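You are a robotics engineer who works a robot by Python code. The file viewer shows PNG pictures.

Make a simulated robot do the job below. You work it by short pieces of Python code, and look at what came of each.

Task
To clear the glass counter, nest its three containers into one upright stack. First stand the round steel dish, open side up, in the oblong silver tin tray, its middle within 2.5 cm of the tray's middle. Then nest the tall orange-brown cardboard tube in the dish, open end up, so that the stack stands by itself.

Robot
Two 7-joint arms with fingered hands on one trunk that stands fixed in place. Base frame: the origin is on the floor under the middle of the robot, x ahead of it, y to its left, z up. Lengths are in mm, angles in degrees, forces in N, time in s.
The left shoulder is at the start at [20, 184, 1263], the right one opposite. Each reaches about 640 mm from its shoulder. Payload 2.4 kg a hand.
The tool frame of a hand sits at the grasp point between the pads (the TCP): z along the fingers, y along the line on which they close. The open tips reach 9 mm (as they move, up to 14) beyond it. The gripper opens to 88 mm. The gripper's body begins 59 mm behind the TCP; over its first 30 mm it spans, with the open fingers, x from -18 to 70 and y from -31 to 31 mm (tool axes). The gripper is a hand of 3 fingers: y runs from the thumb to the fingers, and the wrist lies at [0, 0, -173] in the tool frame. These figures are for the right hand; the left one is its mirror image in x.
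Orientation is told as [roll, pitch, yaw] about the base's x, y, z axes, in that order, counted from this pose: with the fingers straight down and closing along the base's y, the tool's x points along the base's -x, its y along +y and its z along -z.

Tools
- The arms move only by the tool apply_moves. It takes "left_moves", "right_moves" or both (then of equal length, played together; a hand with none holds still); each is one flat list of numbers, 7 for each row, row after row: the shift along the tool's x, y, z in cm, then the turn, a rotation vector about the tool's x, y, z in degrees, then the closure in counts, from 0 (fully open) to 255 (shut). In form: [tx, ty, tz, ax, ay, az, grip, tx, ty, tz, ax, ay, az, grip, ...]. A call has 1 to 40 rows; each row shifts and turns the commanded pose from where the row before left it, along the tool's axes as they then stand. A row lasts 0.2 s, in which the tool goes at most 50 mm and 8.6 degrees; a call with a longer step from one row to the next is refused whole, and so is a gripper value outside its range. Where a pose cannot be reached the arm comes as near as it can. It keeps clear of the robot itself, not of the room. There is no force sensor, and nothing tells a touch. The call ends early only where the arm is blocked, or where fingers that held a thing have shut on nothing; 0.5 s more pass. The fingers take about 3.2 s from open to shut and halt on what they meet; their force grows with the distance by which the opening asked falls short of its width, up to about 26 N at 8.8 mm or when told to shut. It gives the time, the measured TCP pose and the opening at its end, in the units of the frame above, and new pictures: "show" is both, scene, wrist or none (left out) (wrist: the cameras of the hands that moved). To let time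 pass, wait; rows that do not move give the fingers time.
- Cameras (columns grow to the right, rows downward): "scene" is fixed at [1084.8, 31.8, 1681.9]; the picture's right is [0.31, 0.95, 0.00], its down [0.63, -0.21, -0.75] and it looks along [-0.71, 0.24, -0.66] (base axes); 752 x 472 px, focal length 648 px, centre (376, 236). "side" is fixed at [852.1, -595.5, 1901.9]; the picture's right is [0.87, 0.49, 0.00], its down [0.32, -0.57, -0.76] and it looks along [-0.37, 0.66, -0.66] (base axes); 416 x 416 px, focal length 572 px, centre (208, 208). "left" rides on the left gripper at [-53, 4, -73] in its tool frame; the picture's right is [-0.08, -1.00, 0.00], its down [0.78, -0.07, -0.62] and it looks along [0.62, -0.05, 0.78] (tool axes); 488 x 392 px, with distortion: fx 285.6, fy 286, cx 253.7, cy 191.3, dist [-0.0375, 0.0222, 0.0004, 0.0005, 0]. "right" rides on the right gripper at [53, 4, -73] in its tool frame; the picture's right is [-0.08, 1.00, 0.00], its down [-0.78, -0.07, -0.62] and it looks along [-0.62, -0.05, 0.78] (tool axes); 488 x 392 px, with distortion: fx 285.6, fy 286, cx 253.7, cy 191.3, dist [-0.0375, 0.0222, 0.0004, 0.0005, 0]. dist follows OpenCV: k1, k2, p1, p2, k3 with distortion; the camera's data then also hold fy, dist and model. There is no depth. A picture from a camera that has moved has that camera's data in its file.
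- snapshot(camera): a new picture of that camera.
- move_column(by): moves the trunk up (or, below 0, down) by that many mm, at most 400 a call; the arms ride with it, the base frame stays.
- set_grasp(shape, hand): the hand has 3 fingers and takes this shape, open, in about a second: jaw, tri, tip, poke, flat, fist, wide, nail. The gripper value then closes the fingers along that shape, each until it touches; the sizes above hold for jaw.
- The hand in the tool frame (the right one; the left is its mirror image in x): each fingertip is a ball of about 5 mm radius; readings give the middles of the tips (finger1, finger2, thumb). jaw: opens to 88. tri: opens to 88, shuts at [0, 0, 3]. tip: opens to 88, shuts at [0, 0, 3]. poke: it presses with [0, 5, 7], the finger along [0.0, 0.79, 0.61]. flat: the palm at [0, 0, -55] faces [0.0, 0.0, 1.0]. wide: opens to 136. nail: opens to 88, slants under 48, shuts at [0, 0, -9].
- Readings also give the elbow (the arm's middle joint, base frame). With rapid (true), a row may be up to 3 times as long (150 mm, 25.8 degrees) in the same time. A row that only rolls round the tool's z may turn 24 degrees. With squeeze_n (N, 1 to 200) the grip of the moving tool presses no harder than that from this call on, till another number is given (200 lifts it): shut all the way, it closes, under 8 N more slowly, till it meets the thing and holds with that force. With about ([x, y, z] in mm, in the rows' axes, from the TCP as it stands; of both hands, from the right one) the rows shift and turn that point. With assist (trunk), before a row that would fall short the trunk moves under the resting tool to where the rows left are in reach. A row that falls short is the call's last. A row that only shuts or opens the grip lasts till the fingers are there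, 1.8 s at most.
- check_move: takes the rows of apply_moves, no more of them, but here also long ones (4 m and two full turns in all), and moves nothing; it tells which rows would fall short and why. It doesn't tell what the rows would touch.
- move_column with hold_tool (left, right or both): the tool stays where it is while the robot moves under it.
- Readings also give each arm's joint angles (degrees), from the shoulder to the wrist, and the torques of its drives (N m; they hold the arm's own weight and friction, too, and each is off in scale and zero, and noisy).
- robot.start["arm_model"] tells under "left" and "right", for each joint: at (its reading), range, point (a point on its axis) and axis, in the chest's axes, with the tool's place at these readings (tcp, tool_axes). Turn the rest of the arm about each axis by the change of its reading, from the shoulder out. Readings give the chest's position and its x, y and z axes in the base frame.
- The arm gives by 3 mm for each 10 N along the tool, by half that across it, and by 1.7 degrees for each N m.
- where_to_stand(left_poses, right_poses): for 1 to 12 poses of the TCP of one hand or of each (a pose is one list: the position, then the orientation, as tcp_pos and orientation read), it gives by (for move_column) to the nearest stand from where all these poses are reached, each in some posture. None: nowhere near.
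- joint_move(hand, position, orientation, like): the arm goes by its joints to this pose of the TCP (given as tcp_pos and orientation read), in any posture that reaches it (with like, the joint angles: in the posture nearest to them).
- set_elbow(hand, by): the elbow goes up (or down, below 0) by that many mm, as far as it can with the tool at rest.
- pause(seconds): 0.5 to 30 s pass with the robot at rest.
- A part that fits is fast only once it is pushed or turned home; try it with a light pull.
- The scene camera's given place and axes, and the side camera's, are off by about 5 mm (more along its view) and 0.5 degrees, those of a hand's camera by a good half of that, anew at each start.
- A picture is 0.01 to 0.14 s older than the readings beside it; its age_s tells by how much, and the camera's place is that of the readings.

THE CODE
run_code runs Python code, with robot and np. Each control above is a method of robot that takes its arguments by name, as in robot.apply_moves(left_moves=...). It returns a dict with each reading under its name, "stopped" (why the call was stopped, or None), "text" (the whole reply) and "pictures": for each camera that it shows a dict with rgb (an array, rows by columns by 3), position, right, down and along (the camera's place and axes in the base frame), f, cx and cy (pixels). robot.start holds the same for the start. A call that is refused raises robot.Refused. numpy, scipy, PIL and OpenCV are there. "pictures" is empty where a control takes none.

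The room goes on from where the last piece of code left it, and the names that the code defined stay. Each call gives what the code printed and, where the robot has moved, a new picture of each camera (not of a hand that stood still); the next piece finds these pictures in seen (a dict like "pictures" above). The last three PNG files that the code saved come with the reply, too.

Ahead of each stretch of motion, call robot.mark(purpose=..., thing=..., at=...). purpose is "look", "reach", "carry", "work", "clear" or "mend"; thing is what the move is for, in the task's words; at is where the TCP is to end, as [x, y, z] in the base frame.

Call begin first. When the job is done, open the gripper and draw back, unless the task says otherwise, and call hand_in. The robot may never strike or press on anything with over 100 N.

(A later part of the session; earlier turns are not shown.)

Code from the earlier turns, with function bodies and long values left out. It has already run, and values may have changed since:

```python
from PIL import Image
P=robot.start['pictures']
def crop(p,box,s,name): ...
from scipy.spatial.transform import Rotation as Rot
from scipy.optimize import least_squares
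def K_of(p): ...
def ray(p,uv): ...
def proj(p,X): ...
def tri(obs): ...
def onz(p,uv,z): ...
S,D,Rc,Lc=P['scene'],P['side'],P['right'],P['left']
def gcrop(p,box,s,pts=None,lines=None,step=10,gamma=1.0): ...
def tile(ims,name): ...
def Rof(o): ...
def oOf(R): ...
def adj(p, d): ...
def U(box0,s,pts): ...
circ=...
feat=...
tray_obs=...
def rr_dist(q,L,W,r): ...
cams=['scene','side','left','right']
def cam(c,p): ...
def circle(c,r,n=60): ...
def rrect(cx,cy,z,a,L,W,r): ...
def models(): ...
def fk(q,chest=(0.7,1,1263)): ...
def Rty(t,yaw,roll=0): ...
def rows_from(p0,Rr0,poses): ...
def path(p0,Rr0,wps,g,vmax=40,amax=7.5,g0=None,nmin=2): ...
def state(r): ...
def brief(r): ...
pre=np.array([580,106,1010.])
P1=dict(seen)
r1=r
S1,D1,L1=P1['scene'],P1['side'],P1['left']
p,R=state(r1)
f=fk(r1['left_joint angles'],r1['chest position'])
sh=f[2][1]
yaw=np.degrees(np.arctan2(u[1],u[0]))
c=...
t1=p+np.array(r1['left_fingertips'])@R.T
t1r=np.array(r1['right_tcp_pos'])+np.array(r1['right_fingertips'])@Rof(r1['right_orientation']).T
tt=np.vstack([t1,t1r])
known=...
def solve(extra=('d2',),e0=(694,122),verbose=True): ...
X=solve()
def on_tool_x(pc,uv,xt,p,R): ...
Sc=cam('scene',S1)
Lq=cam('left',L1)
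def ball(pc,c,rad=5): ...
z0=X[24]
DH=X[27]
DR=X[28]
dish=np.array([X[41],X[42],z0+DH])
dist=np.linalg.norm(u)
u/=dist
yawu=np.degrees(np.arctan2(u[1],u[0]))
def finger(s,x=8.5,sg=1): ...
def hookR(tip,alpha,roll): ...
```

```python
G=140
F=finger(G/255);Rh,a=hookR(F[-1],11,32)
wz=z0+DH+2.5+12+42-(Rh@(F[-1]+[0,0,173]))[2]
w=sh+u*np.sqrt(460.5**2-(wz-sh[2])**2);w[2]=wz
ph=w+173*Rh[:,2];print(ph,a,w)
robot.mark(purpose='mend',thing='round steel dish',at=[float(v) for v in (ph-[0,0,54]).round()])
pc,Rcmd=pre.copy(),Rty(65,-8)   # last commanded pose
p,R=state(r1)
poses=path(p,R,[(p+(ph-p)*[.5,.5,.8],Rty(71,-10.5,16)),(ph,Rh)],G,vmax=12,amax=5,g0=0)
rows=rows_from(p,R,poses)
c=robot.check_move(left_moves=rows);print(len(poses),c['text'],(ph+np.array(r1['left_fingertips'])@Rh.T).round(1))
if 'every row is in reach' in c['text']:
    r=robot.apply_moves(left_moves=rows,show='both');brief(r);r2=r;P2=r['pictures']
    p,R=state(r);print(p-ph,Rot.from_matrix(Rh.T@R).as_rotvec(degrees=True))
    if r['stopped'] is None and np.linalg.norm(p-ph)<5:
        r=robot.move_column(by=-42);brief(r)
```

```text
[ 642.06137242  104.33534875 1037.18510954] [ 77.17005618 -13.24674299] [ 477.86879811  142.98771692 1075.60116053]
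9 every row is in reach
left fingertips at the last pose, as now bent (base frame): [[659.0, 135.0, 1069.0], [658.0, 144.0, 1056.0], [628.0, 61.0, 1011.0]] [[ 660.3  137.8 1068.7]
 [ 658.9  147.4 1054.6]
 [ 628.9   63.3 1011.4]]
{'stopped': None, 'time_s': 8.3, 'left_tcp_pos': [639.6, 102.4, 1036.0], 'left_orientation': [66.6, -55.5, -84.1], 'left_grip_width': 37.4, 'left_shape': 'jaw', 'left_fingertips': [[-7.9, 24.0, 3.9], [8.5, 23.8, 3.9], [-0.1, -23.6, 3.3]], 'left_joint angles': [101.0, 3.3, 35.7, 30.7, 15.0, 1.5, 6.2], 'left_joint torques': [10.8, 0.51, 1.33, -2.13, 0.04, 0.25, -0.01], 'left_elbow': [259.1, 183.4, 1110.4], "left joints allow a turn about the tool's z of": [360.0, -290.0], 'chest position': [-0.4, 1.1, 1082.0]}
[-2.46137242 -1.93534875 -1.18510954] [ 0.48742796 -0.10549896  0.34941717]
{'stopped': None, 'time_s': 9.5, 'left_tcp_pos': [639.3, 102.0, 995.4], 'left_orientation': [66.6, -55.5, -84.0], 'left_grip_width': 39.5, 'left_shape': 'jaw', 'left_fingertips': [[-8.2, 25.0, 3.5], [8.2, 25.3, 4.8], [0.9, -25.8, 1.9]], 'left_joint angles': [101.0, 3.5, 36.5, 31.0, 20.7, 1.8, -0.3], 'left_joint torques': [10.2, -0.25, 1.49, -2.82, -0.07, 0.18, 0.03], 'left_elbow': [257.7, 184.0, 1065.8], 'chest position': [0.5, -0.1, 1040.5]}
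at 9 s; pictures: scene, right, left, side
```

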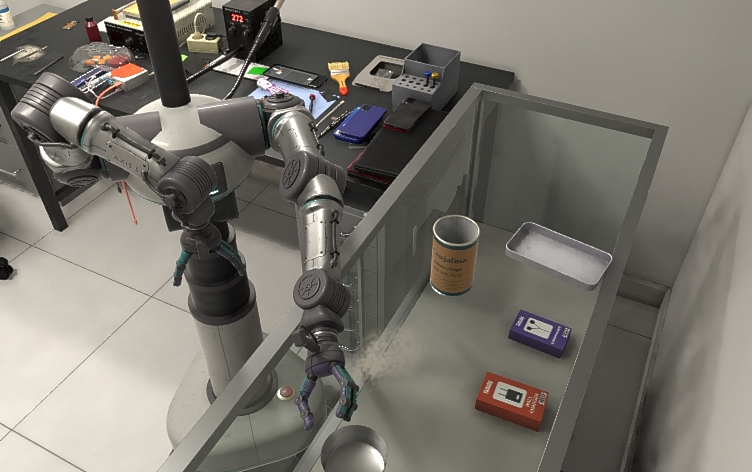

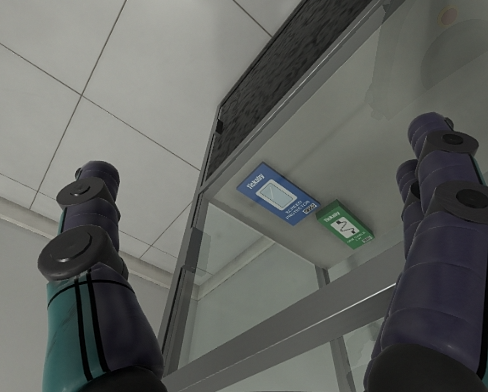

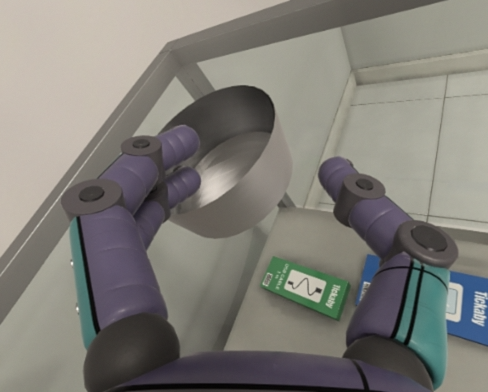

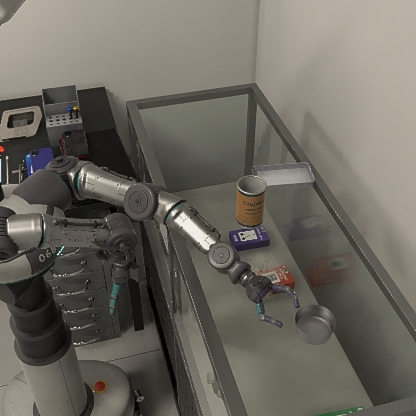

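```python
P3=dict(seen);r3=r;L3=P3['left'];L2=P2['left']
p,R=state(r3);t3=p+np.array(r3['left_fingertips'])@R.T
print(t3,np.linalg.norm(t3[:,:2]-dish[:2],axis=1))
f=fk(r3['left_joint angles'],r3['chest position']);print(f[0],np.linalg.norm(f[2][5]-f[2][1]))
def dishlines(q,c): return [proj(q,circle((c[0],c[1],X[24]+X[27]),X[28])),proj(q,circle((c[0],c[1],X[24]),X[29]))]
q=cam('left',L3)
gcrop(L3,(120,70,370,250),5,lines=[ball(q,c) for c in t3]+dishlines(q,dish),gamma=.7).save('a.png')
q=cam('left',L2)
gcrop(L2,(120,100,370,320),5,lines=dishlines(q,dish),gamma=.7).save('b.png')
tile([gcrop(P3['scene'],(285,352,395,472),7,proj(cam('scene',S),t3),gamma=.7),gcrop(P3['side'],(245,270,345,355),8,proj(cam('side',D),t3),gamma=.7)],'c.png')
```

```text
[[ 650.99758871  116.42028629 1014.3660687 ]
 [ 651.35241209  125.59812861 1000.71391463]
 [ 632.89535374   81.59291866  980.8194809 ]] [41.44098571 40.59004346 72.19986983]
[639.47823312 101.86447977 994.45221687] 457.2066320004731
at 9 s; pictures: a.png, b.png, c.png
```

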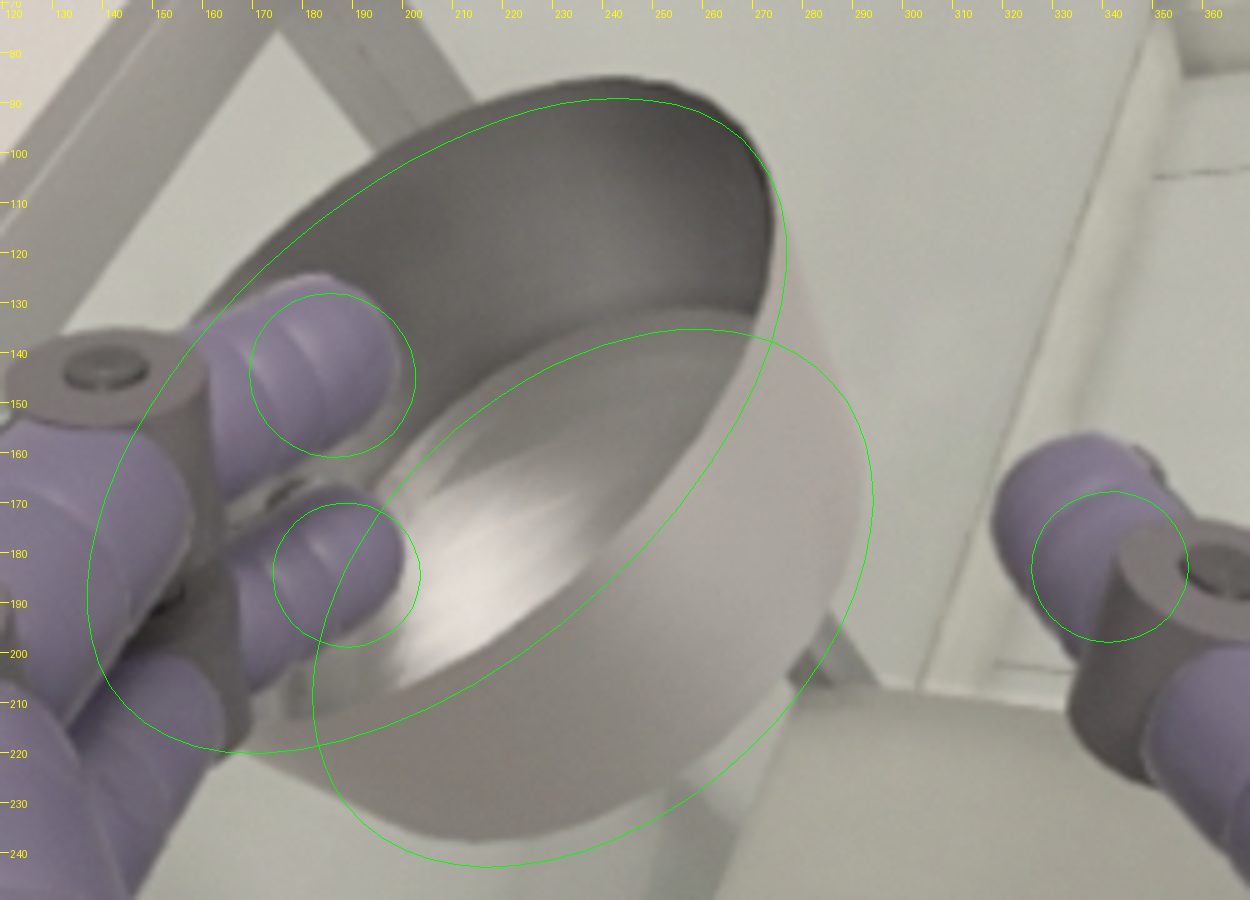

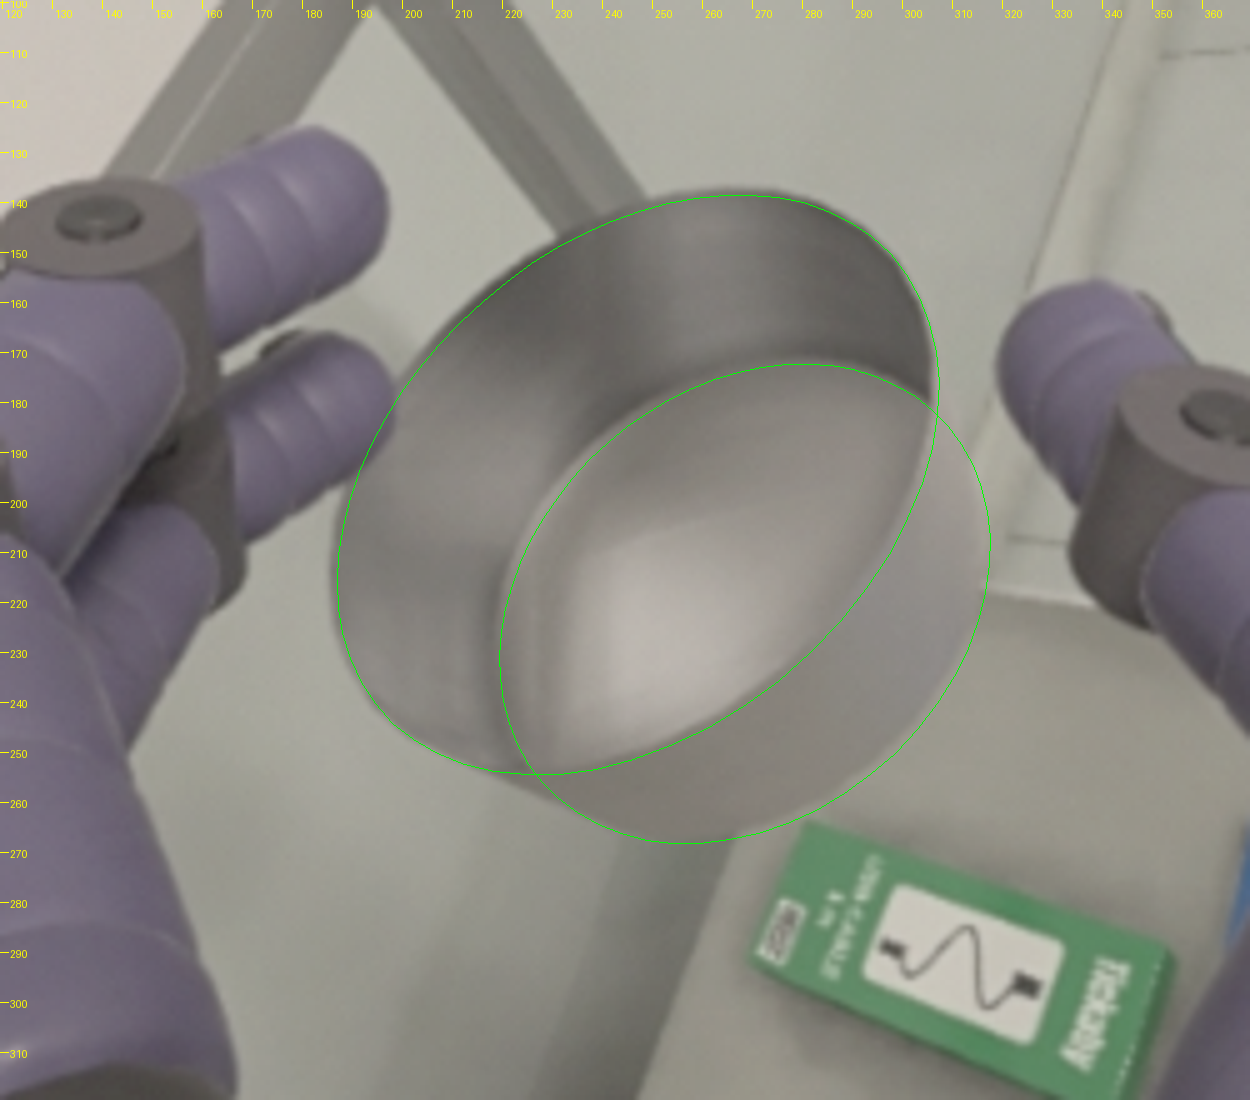

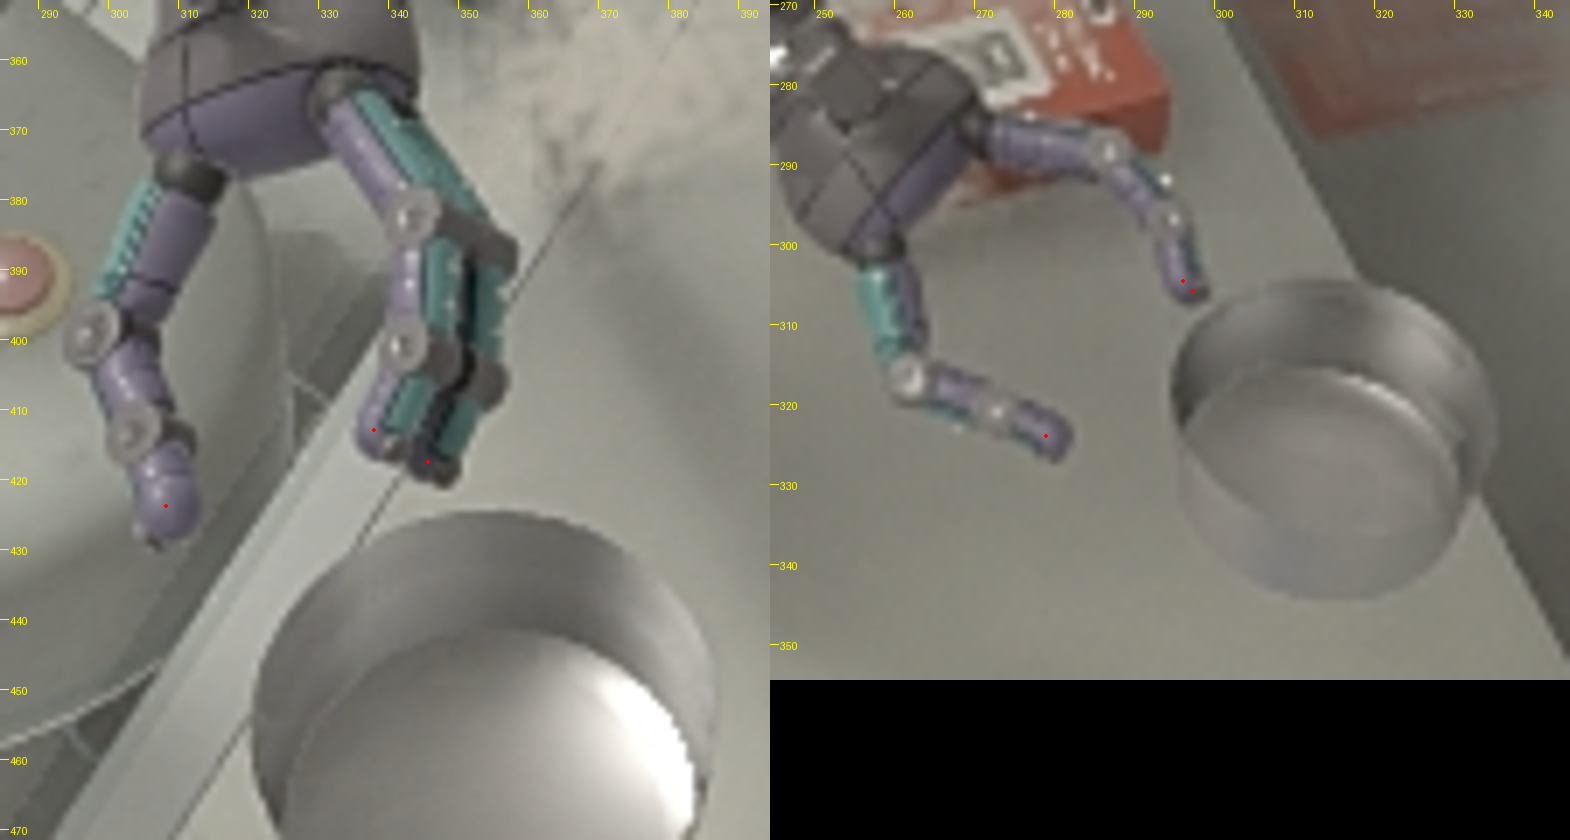

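```python
def fit_circles(q,sets,c0):
    # sets: (uv, dz, radius); returns centre (x,y,z of dz=0)
    def res(c):
        o=[]
        for uv,dz,rad in sets:
            Xk=onz(q,uv,c[2]+dz);o+=list(np.linalg.norm(Xk[:,:2]-c[:2],axis=1)-rad)
        return o
    s=least_squares(res,c0);return s.x,np.sqrt(np.mean(s.fun**2))
top3=U((120,70),5,[(200,310),(280,228),(380,152),(480,103),(610,75),(700,93),(750,135),(773,210),(755,315),(700,425),(620,520),(530,605),(420,678)])
bot3=U((120,70),5,[(345,797),(400,828),(480,843),(570,830),(660,790),(740,728),(810,640),(858,540)])
top2=U((120,100),5,[(332,550),(345,475),(420,350),(520,260),(640,200),(740,186),(830,207),(900,268),(933,370),(915,480),(850,600),(750,700),(640,758),(530,775),(420,740),(355,660)])
bot2=U((120,100),5,[(575,812),(640,838),(700,843),(790,820),(880,755),(950,660),(988,550),(975,470)])
q=cam('left',L3)
c3,e=fit_circles(q,[(top3,0,DR),(bot3,-DH,X[29])],dish);print(c3,e)
print(fit_circles(cam('left',L2),[(top2,0,DR),(bot2,-DH,X[29])],dish))
tipT=on_tool_x(q,[(186,181)],8.2,p,R)[0];print('lower tip',tipT,p+R@tipT,'upper',on_tool_x(q,[(182.5,141)],-8.2,p,R),'thumb',on_tool_x(q,[(335,173)],0,p,R))
print('tip rel rim: beyond',DR-np.linalg.norm((p+R@tipT-c3)[:2]),'above',(p+R@tipT-c3)[2])
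print('finger joints',on_tool_x(q,[(91,193.5),(141,143)],-15,p,R).round(1),'thumb joints',on_tool_x(q,[(429,236),(364,183)],-7.5,p,R).round(1))
p_,R_=state(r1);q_=cam('left',L1)
print('open finger joints',on_tool_x(q_,[(78.5,196),(86.5,144.5)],-15,p_,R_).round(1),on_tool_x(q_,[(103,137)],-8.2,p_,R_).round(1))
print('scene',on_tool_x(Sc,U((285,352),7,[(414,216),(402,344)]),-15,p,R).round(1),on_tool_x(Sc,U((285,352),7,[(330,92),(378,432)]),-8,p,R).round(1))
for d in (3,4,5,6,7,8,10):
    print(d,robot.check_move(left_moves=rows_from(p,R,[(p+u*d+[0,0,-5],R,G)]))['text'])
```

```text
[693.66261812 122.81492177 986.24561655] 0.32192392055800617
(array([691.50788632, 123.24331104, 986.35390149]), np.float64(0.46905555840991137))
lower tip [ 8.2        26.67955154  6.67757312] [ 653.56617749  126.26205529 1001.00868127] upper [[-8.2        26.55754882  5.62373177]] thumb [[  0.         -24.38855274   6.1919405 ]]
tip rel rim: beyond -0.43794445620471834 above 14.763064722531453
finger joints [[-15.   37.2 -30.1]
 [-15.   33.8  -9. ]] thumb joints [[ -7.5 -37.1 -28.6]
 [ -7.5 -27.4  -9.2]]
open finger joints [[-15.   35.8 -33.2]
 [-15.   42.9 -14. ]] [[-8.2 47.1  2.1]]
scene [[-15.   39.7 -29.2]
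 [-15.   36.   -7. ]] [[ -8.   18.5 -61.1]
 [ -8.   25.7   4. ]]
3 every row is in reach
left fingertips at the last pose, as now bent (base frame): [[654.0, 117.0, 1009.0], [653.0, 126.0, 996.0], [636.0, 81.0, 977.0]]
4 every row is in reach
left fingertips at the last pose, as now bent (base frame): [[655.0, 117.0, 1009.0], [654.0, 126.0, 996.0], [637.0, 81.0, 977.0]]
5 every row is in reach
left fingertips at the last pose, as now bent (base frame): [[656.0, 116.0, 1009.0], [655.0, 125.0, 996.0], [638.0, 81.0, 977.0]]
6 every row is in reach
left fingertips at the last pose, as now bent (base frame): [[657.0, 116.0, 1009.0], [656.0, 125.0, 996.0], [639.0, 81.0, 977.0]]
7 every row is in reach
left fingertips at the last pose, as now bent (base frame): [[658.0, 116.0, 1009.0], [657.0, 125.0, 996.0], [640.0, 81.0, 977.0]]
8 every row is in reach
left fingertips at the last pose, as now bent (base frame): [[659.0, 116.0, 1009.0], [658.0, 125.0, 996.0], [641.0, 81.0, 977.0]]
10 left hand would fall short: row 1 (row 1: the arm is stretched; short by 6.0 mm and 0.0 degrees; no clear posture reaches the last pose from here; with assist the robot looks for a place from which the rows are in reach)
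left fingertips at the last pose, as now bent (base frame): [[661.0, 116.0, 1009.0], [660.0, 125.0, 996.0], [643.0, 80.0, 977.0]]
at 9 s; pictures: scene, side
```

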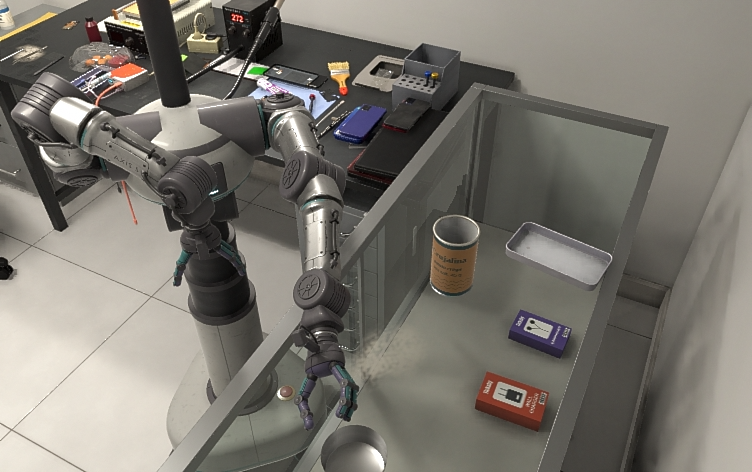

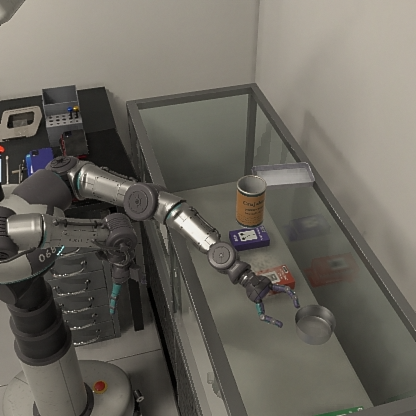

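```python
p,R=state(r3)
tgt=p+u*7+[0,0,-5.5]
robot.mark(purpose='mend',thing='round steel dish',at=[float(v) for v in tgt.round()])
poses=[(p+u*3.5+[0,0,-1],R,G),(p+u*6+[0,0,-3],R,G),(tgt,R,G)]
r=robot.apply_moves(left_moves=rows_from(p,R,poses),show='wrist');brief(r);r4=r
L4=r['pictures']['left'];p,R=state(r)
f=fk(r['left_joint angles'],r['chest position']);print(f[0],np.linalg.norm(f[2][5]-f[2][1]))
q=cam('left',L4)
gcrop(L4,(120,70,370,250),5,lines=[ball(q,p+R@tipT)]+[proj(q,circle(c3,DR)),proj(q,circle(c3-[0,0,DH],X[29]))],gamma=.7).save('a.png')
```

```text
{'stopped': None, 'time_s': 11.2, 'left_tcp_pos': [644.1, 102.8, 989.2], 'left_orientation': [66.6, -55.6, -83.9], 'left_grip_width': 39.5, 'left_shape': 'jaw', 'left_fingertips': [[-7.3, 24.4, 2.6], [8.2, 25.3, 4.8], [0.9, -25.8, 1.9]], 'left_joint angles': [95.3, -2.0, 25.5, 16.1, 25.2, -5.9, 6.2], 'left_joint torques': [11.05, 0.29, 0.55, -2.75, 0.04, 0.17, 0.0], 'left_elbow': [261.1, 163.7, 1040.0], "left joints allow a turn about the tool's z of": [0.0, 0.0], 'chest position': [0.5, -0.1, 1040.4]}
[644.81394996 101.7367828  988.22312525] 462.707671522023
at 11 s; pictures: scene, left, side, a.png
```

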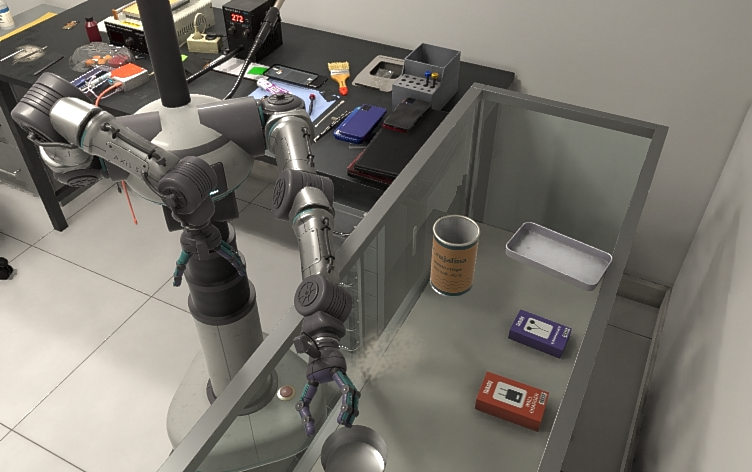

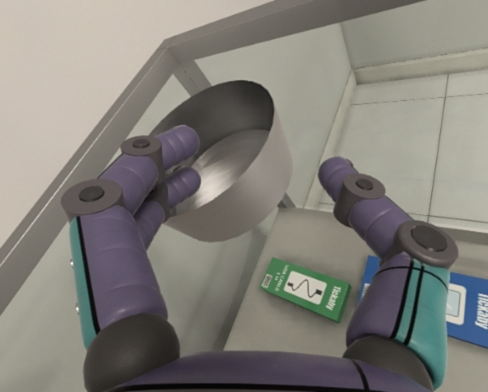

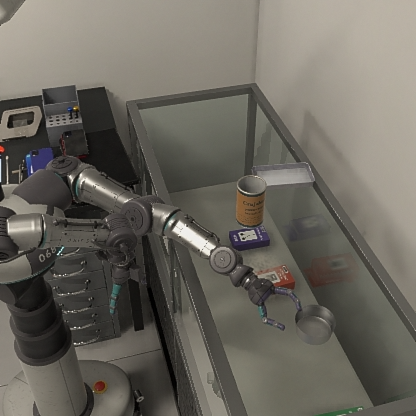

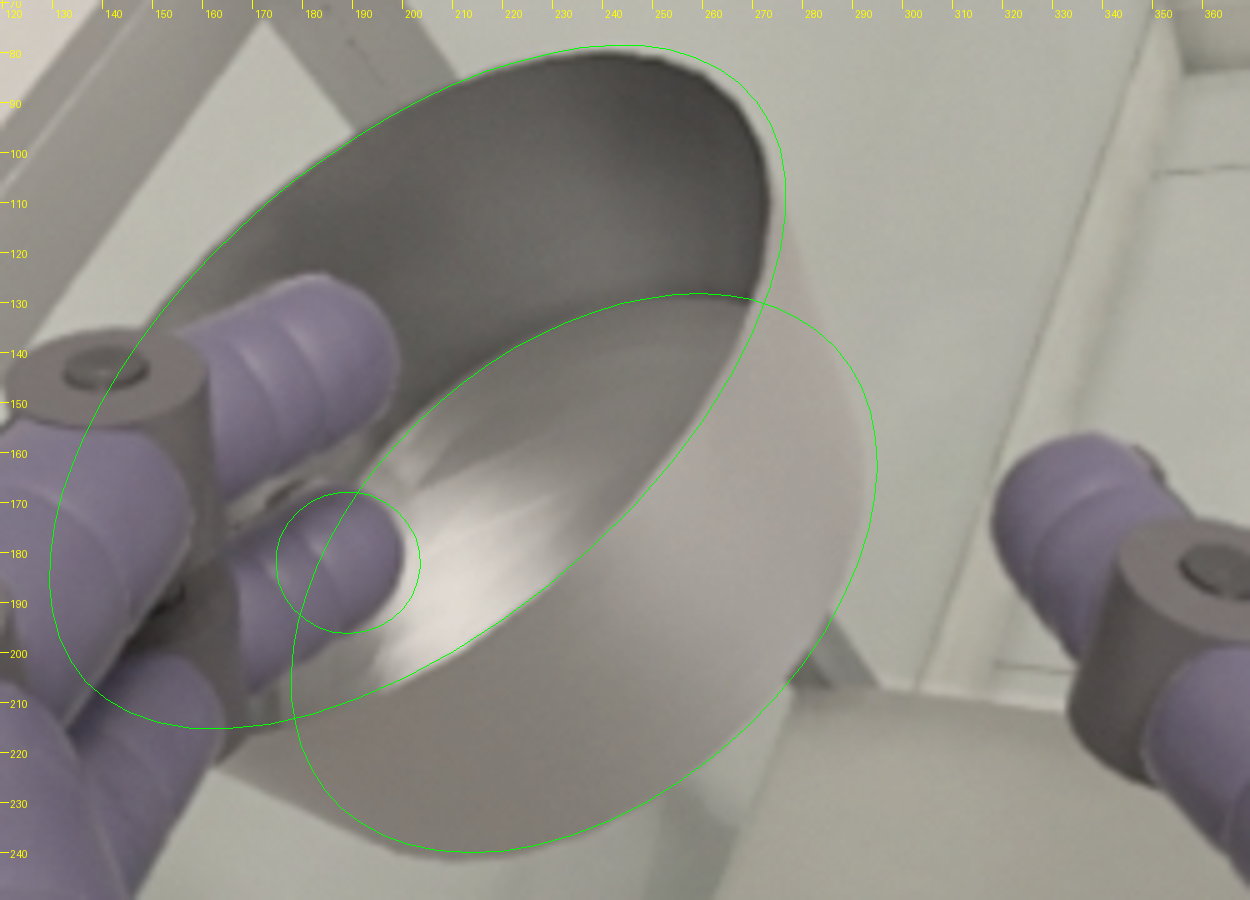

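```python
p,R=state(r4)
tipT=np.array([8.2,25.5,5.])
tip0=p+R@tipT
side=np.cross([0,0,1.],u)
def hookpose(back,dz,pitch):
    Rn=Rot.from_rotvec(side*pitch,degrees=True).as_matrix()@R
    return (tip0-u*back+[0,0,dz]-Rn@tipT,Rn,G)
poses=[hookpose(*a) for a in [(.3,-3,0),(.5,-6,0),(.7,-8,0),(3,-8.2,.8),(7,-8.4,2.2),(12,-8.6,4),(18,-8.7,6),(24,-8.8,8),(28,-8.9,9.3),(30,-9,10)]]
robot.mark(purpose='mend',thing='round steel dish',at=[float(v) for v in poses[-1][0].round()])
rows=rows_from(p,R,poses)
c=robot.check_move(left_moves=rows);print(c['text'])
if 'every row is in reach' in c['text']:
    r=robot.apply_moves(left_moves=rows,show='both');brief(r);r5=r;P5=r['pictures']
    p5,R5=state(r);print(p5+R5@tipT,tip0)
    gcrop(P5['left'],(100,20,370,270),4,gamma=.7).save('a.png')
    tile([gcrop(P5['scene'],(285,352,395,472),7,gamma=.7),gcrop(P5['side'],(235,270,345,355),8,gamma=.7)],'c.png')
```

```text
every row is in reach
left fingertips at the last pose, as now bent (base frame): [[630.0, 119.0, 1000.0], [627.0, 128.0, 987.0], [607.0, 84.0, 970.0]]
{'stopped': None, 'time_s': 13.6, 'left_tcp_pos': [614.7, 104.7, 982.4], 'left_orientation': [50.5, -52.7, -70.9], 'left_grip_width': 39.7, 'left_shape': 'jaw', 'left_fingertips': [[-7.3, 24.4, 2.6], [8.2, 25.3, 4.8], [-0.3, -25.9, 2.4]], 'left_joint angles': [112.6, 2.3, 19.5, 47.8, 29.9, -0.3, 9.0], 'left_joint torques': [10.75, 0.52, 1.1, -2.57, -0.05, 0.22, -0.04], 'left_elbow': [248.6, 186.0, 1112.6], "left joints allow a turn about the tool's z of": [360.0, -290.0], 'chest position': [0.5, -0.1, 1040.4]}
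[627.75300997 128.36523956 985.87352379] [656.36258744 126.54168734 994.5339696 ]
Traceback (most recent call last):
  File "code17", line 17, in <module>
    tile([gcrop(P5['scene'],(285,352,395,472),7,gamma=.7),gcrop(P5['side'],(235,270,345,355),8,gamma=.7)],'c.png')
                                                                ~~^^^^^^^^
KeyError: 'side'
at 14 s; pictures: scene, left, side, a.png
```

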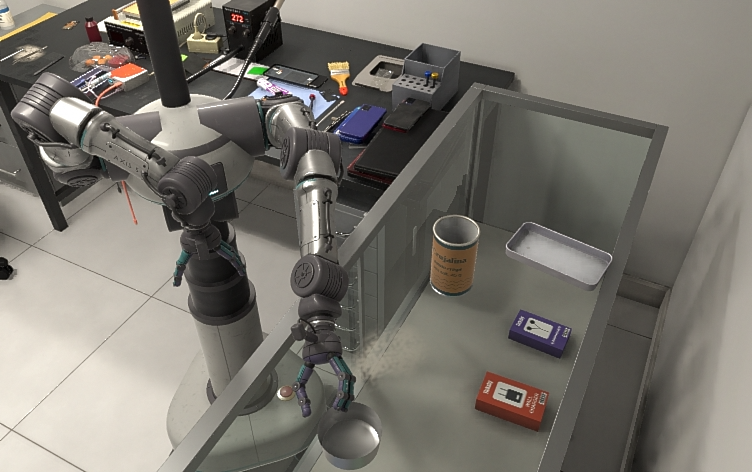

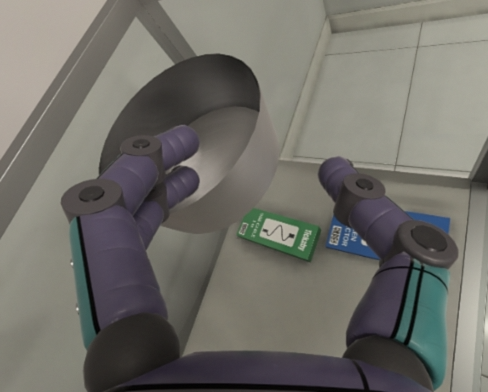

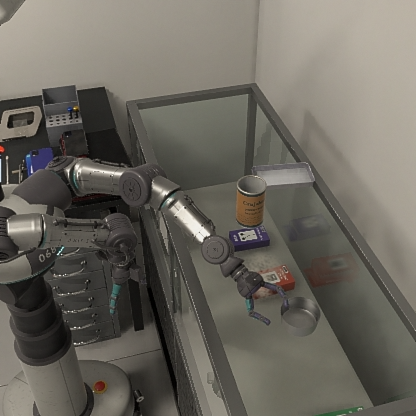

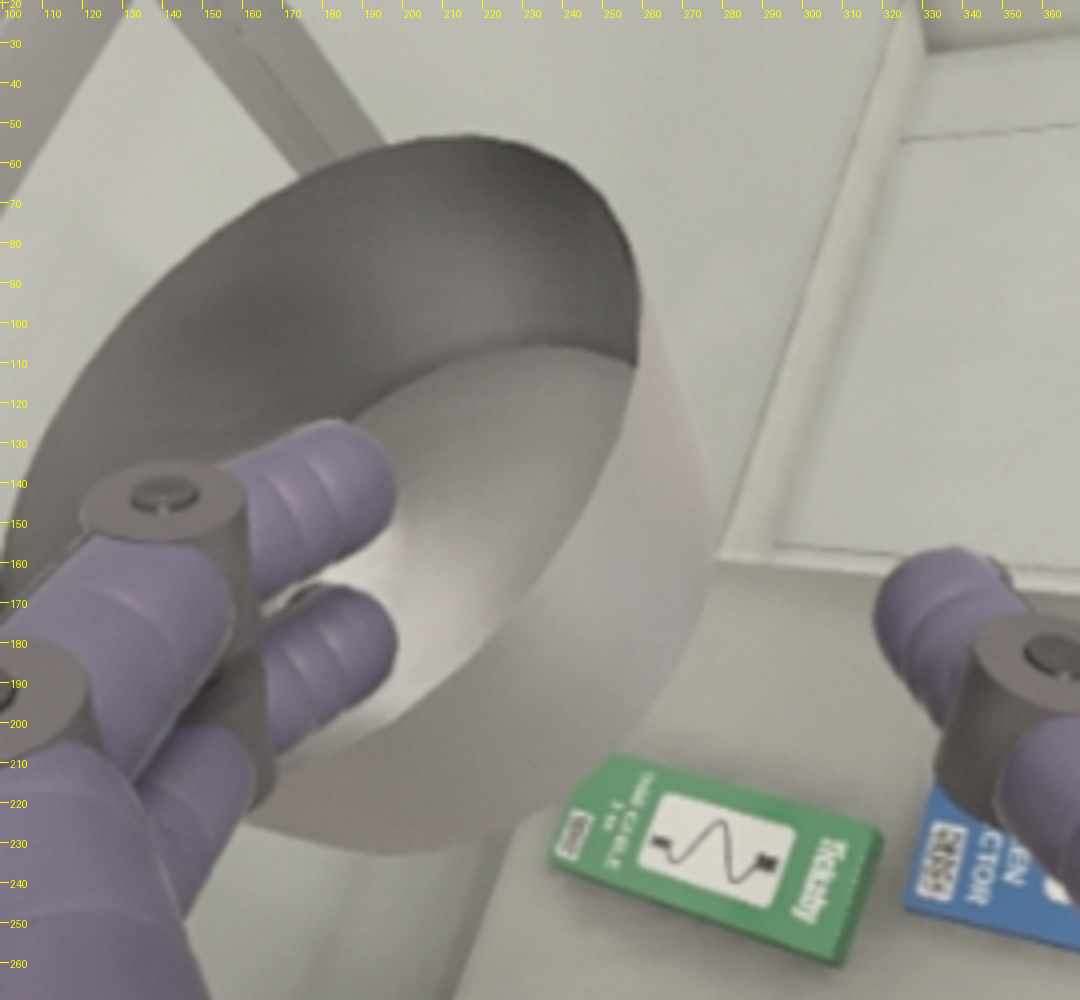

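```python
def fit_dish3(q,sets,c0,n0=(0,0)):
    def res(x):
        n=Rot.from_rotvec([x[3],x[4],0],degrees=True).apply([0,0,1.]);o=[]
        for qq,uv,dz,rad in sets:
            qq=qq or q
            c=x[:3]+n*dz;d=ray(qq,uv);Xk=qq['position']+d*(((c-qq['position'])@n)/(d@n))[:,None]
            o+=list((np.linalg.norm(Xk-c,axis=1)-rad)*qq['f']/np.linalg.norm(Xk-qq['position'],axis=1))
        return o
    s=least_squares(res,list(c0)+list(n0));return s.x.round(2),np.sqrt(np.mean(s.fun**2)).round(2)
q=cam('left',P5['left'])
top=U((100,20),4,[(20,490),(80,370),(170,265),(300,178),(390,143),(470,134),(550,155),(610,210),(640,300),(625,420),(570,535),(490,640),(390,718),(320,748)])
bot=U((100,20),4,[(320,848),(400,856),(480,841),(555,805),(640,722),(695,630)])
print(fit_dish3(q,[(None,top,0,DR),(None,bot,-DH,X[29])],(663,125,992),(0,-10)))
```

```text
(array([659.4 , 128.32, 986.88,   0.23,   0.05]), np.float64(0.87))
at 14 s; pictures: none, as the robot has not moved
```

```python
p,R=state(r5);tip0=p+R@tipT
seq=[(3,-.2,.8),(10,-.6,2.6),(20,-1,5.2),(32,-1.4,8.3),(44,-1.7,11.4),(55,-2,14.3),(64,-2,16.6),(71,-2,18.4),(75,-2,19.5),(77,-2,20),(76,3,20),(74,12,20)]
poses=[hookpose(*a) for a in seq]
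dexp=np.array([659.4,128.3,986])-u*77
Rg=Rty(45,yawu)
pre=dexp+[0,0,22]-u*12
poses+=path(poses[-1][0],poses[-1][1],[((poses[-1][0]+pre)/2+[0,0,6],Rty(51,yawu-5,15)),(pre,Rg)],0,vmax=12,amax=6.5,g0=G)
for pp,RR,g in poses:
    s_=g/140;tf=np.array([8.2,48.6-23.3*s_,4]);th=np.array([0,-50+24*s_,3])
    print(pp.round(),g,(pp+RR@tf).round(),(pp+RR@th).round(),np.linalg.norm((pp+RR@th-dexp)[:2]).round())
rows=rows_from(p,R,poses)
c=robot.check_move(left_moves=rows);print(c['text'])
```

```text
[612. 105. 982.] 140 [624. 129. 986.] [604.  84. 969.] 56.0
[605. 106. 982.] 140 [617. 129. 986.] [596.  85. 969.] 53.0
[595. 107. 982.] 140 [607. 130. 985.] [586.  86. 970.] 50.0
[582. 108. 983.] 140 [595. 131. 985.] [573.  87. 970.] 50.0
[570. 109. 983.] 140 [583. 132. 985.] [560.  88. 971.] 53.0
[559. 110. 983.] 140 [572. 133. 984.] [549.  89. 972.] 58.0
[550. 111. 984.] 140 [563. 134. 984.] [539.  90. 973.] 63.0
[543. 111. 984.] 140 [556. 135. 984.] [532.  90. 973.] 68.0
[539. 112. 984.] 140 [552. 135. 984.] [528.  91. 974.] 71.0
[537. 112. 984.] 140 [550. 135. 984.] [526.  91. 974.] 72.0
[538. 112. 989.] 140 [551. 135. 989.] [527.  91. 979.] 72.0
[540. 112. 998.] 140 [553. 135. 998.] [529.  91. 988.] 70.0
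[ 543.  114. 1001.] 129 [ 556.  140. 1001.] [532.  91. 991.] 68.0
[ 549.  119. 1006.] 106 [ 561.  148. 1006.] [538.  90. 996.] 64.0
[ 555.  124. 1009.] 77 [ 566.  159. 1008.] [ 545.   90. 1000.] 59.0
[ 561.  129. 1009.] 49 [ 570.  169. 1005.] [ 553.   89. 1002.] 55.0
[ 566.  133. 1009.] 24 [ 572.  178. 1003.] [ 561.   87. 1004.] 53.0
[ 569.  135. 1008.] 8 [ 572.  183. 1001.] [ 566.   87. 1005.] 51.0
[ 571.  136. 1008.] 0 [572. 185. 999.] [ 568.   86. 1006.] 51.0
every row is in reach
left fingertips at the last pose, as now bent (base frame): [[581.0, 160.0, 1012.0], [571.0, 161.0, 1000.0], [571.0, 110.0, 1006.0]]
at 14 s; pictures: scene, side
```

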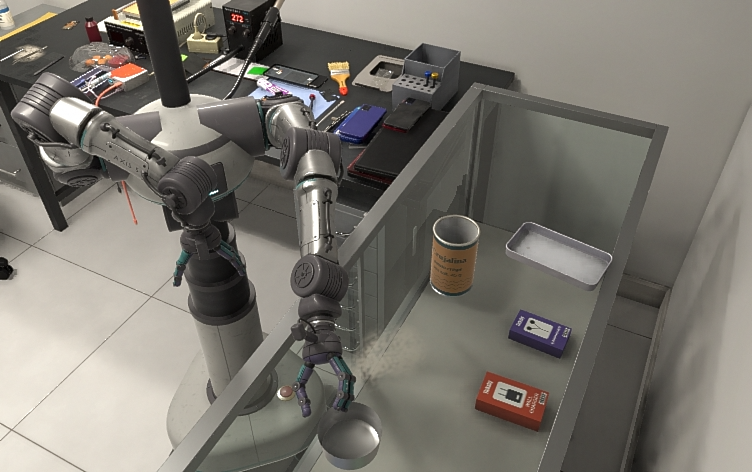

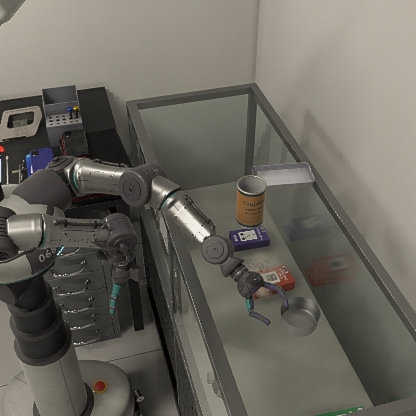

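```python
poses=[hookpose(*a) for a in seq]
robot.mark(purpose='mend',thing='round steel dish',at=[float(v) for v in poses[-1][0].round()])
r=robot.apply_moves(left_moves=rows_from(p,R,poses),show='wrist');brief(r);r6=r;L6=r['pictures']['left']
cmd=poses[-1][:2]
if r['stopped'] is None:
    pre=dexp+[0,0,25]-u*12
    robot.mark(purpose='reach',thing='round steel dish',at=[float(v) for v in (dexp-[3,0,6]).round()])
    poses=path(cmd[0],cmd[1],[((cmd[0]+pre)/2+[0,0,7],Rty(51,yawu-5,15)),(pre,Rg)],0,vmax=12,amax=6.5,g0=G)
    r=robot.apply_moves(left_moves=rows_from(*cmd,poses));brief(r);r7=r;cmd=poses[-1][:2];print(cmd[0])
Image.fromarray(L6['rgb']).save('a.png')
```

```text
{'stopped': None, 'time_s': 16.3, 'left_tcp_pos': [540.0, 112.1, 998.3], 'left_orientation': [26.1, -41.4, -52.8], 'left_grip_width': 39.3, 'left_shape': 'jaw', 'left_fingertips': [[-7.3, 24.4, 2.6], [8.2, 25.3, 4.8], [-0.3, -25.9, 2.4]], 'left_joint angles': [134.5, -6.2, 0.3, 70.5, 36.0, -19.6, 24.3], 'left_joint torques': [8.62, 0.52, -0.16, -3.09, 0.06, 0.15, 0.01], 'left_elbow': [211.6, 157.5, 1190.0], "left joints allow a turn about the tool's z of": [270.0, -170.0], 'chest position': [0.5, -0.1, 1040.4]}
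{'stopped': None, 'time_s': 18.3, 'left_tcp_pos': [571.9, 134.9, 1010.5], 'left_orientation': [0.4, -45.1, -5.5], 'left_grip_width': 87.4, 'left_shape': 'jaw', 'left_fingertips': [[-7.7, 48.4, 3.8], [8.2, 50.5, 4.3], [0.0, -48.9, 2.5]], 'left_joint angles': [123.4, -15.1, -23.7, 48.5, 42.6, -36.2, 69.6], 'left_joint torques': [10.25, 1.23, -0.84, -2.33, 0.06, 0.26, -0.05], 'left_elbow': [229.1, 131.6, 1152.5], "left joints allow a turn about the tool's z of": [280.0, -110.0], 'chest position': [0.5, -0.1, 1040.4]}
[ 570.77656907  136.47847729 1011.        ]
at 18 s; pictures: scene, left, side, a.png
```

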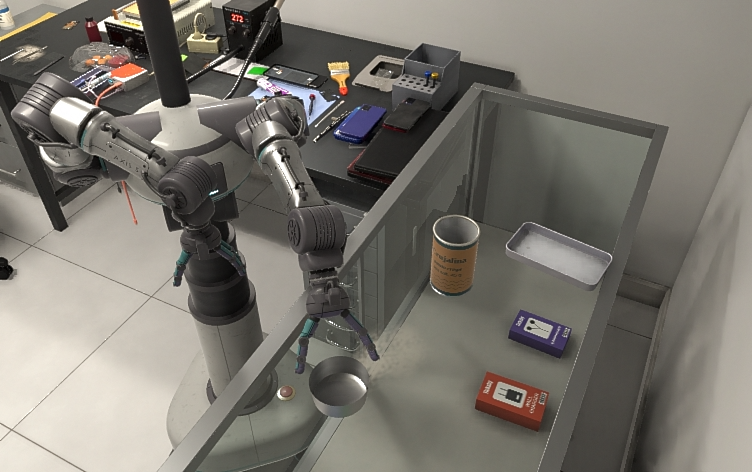

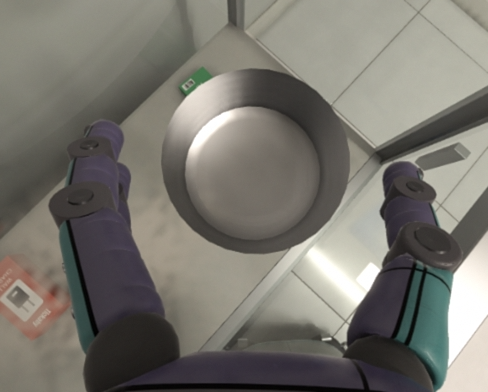

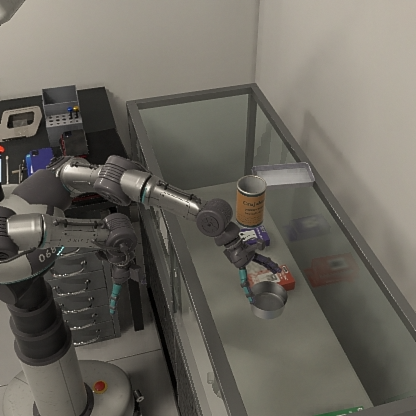

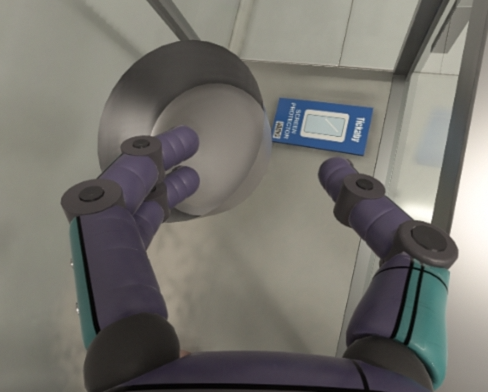

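```python
P7=dict(seen);L7=P7['left'];q=cam('left',L7);p,R=state(r7)
from scipy.ndimage import map_coordinates, gaussian_filter
def snap_edges(pic,uv,w=4,mask=None,thr=2):
    img=gaussian_filter(pic['rgb'].astype(float),(0.7,0.7,0));out=[]
    t=np.gradient(uv,axis=0);n=np.stack([t[:,1],-t[:,0]],1);n/=np.linalg.norm(n,axis=1,keepdims=True)
    s=np.arange(-w,w+.01,.25)
    for a,b in zip(uv,n):
        pts=a+np.outer(s,b)
        if pts.min()<1 or pts[:,0].max()>img.shape[1]-2 or pts[:,1].max()>img.shape[0]-2: continue
        v=np.stack([map_coordinates(img[...,k],pts.T[::-1],order=3,prefilter=False) for k in range(3)],1)
        g=np.linalg.norm(np.gradient(v,.25,axis=0),axis=1);i=g.argmax()
        if 0<i<len(s)-1 and g[i]>thr and (mask is None or mask(pts[i])): out.append(pts[i])
    return np.array(out)
c7,e=fit_circles(q,[(np.array([(162,160),(255,69),(349.5,160),(255,253)]),0,DR)],dexp)
top=snap_edges(L7,proj(q,circle(c7,DR)),3);c7,e=fit_circles(q,[(top,0,DR)],c7);print(c7,e,'rel tool',R.T@(c7-p))
inn=snap_edges(L7,proj(q,circle(c7-[0,0,DH-1],35.8)),3)
print('inner floor r',np.linalg.norm(onz(q,inn,c7[2]-DH+1)[:,:2]-c7[:2],axis=1).mean())
circ['d3_top']=[('left',L7,top[::3])]
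for c,pic in(('scene',P7['scene']),('side',P7['side'])):
    e_=snap_edges(pic,proj(cam(c,pic),circle((c7[0],c7[1],z0+DH),DR,24)),1.5,mask=(lambda a:a[0]>256) if c=='side' else None);circ['d3_top'].append((c,pic,e_))
circ['d2_top']+=[('left',L2,top2[::2]),('left',L3,top3[::2])];circ['d2_bot']+=[('left',L2,bot2[::2]),('left',L3,bot3[::2])]
Xold=X.copy();X2=solve(('d2','d3'),(692,123,583,135))
tp=p+np.array([[-8,49,3],[8,49,3],[0,-50,3]])@R.T
gcrop(L7,(50,50,460,270),3,lines=[ball(q,c) for c in tp]+[proj(q,circle(c7,DR))],pts=np.vstack([top,inn]),gamma=.7,step=20).save('a.png')
# tray wall height: outer foot edge and inner floor edge
yx,yy,yh,ya,yL,yW,yr=X[34:41]
ims=[]
for pic,c,box,s in((S,'scene',(495,212,620,298),9),):
    qq=cam(c,pic);avg=dict(pic);avg['rgb']=np.mean([a['scene']['rgb'] for a in(P,P1,P3,P7)],0).astype(np.uint8)
    gcrop(avg,box,11,lines=[proj(qq,rrect(yx,yy,z0+yh-h,ya,yL,yW,yr)) for h in(16,)],gamma=.8).save('b.png')
```

```text
[583.29549088 136.25498075 985.15959269] 0.10024380023516763 rel tool [10.03456974  2.26056804 25.84621191]
inner floor r 35.585077984417474
[[-13.64  -4.07  -7.17  -0.21   0.04   0.04]
 [ -2.76   2.97   6.62  -0.36   0.     0.13]
 [  1.36   1.75  -0.69   0.15  -0.64   0.05]
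 [ -2.37   1.8    7.73  -0.09  -0.13   0.09]] rms 0.7477540432383846
[('z0', 954.3, 0.7), ('dx', 621.5, 0.5), ('dy', 97.4, 0.5), ('dh', 31.7, 0.5), ('dr', 39.6, 0.1), ('drb', 35.6, 0.3), ('tx', 432.1, 0.9), ('ty', 359.1, 0.8), ('th', 105.1, 0.7), ('tr', 35.5, 0.3), ('yx', 437.6, 2.2), ('yy', 547.2, 2.3), ('yh', 11.2, 2.5), ('ya', 35.6, 0.6), ('yL', 156.7, 1.3), ('yW', 87.4, 1.0), ('yr', 14.7, 2.2), ('e', 690.5, 0.6), ('e', 120.0, 0.4), ('e', 583.1, 0.4), ('e', 132.8, 0.4)]
at 18 s; pictures: a.png, b.png
```

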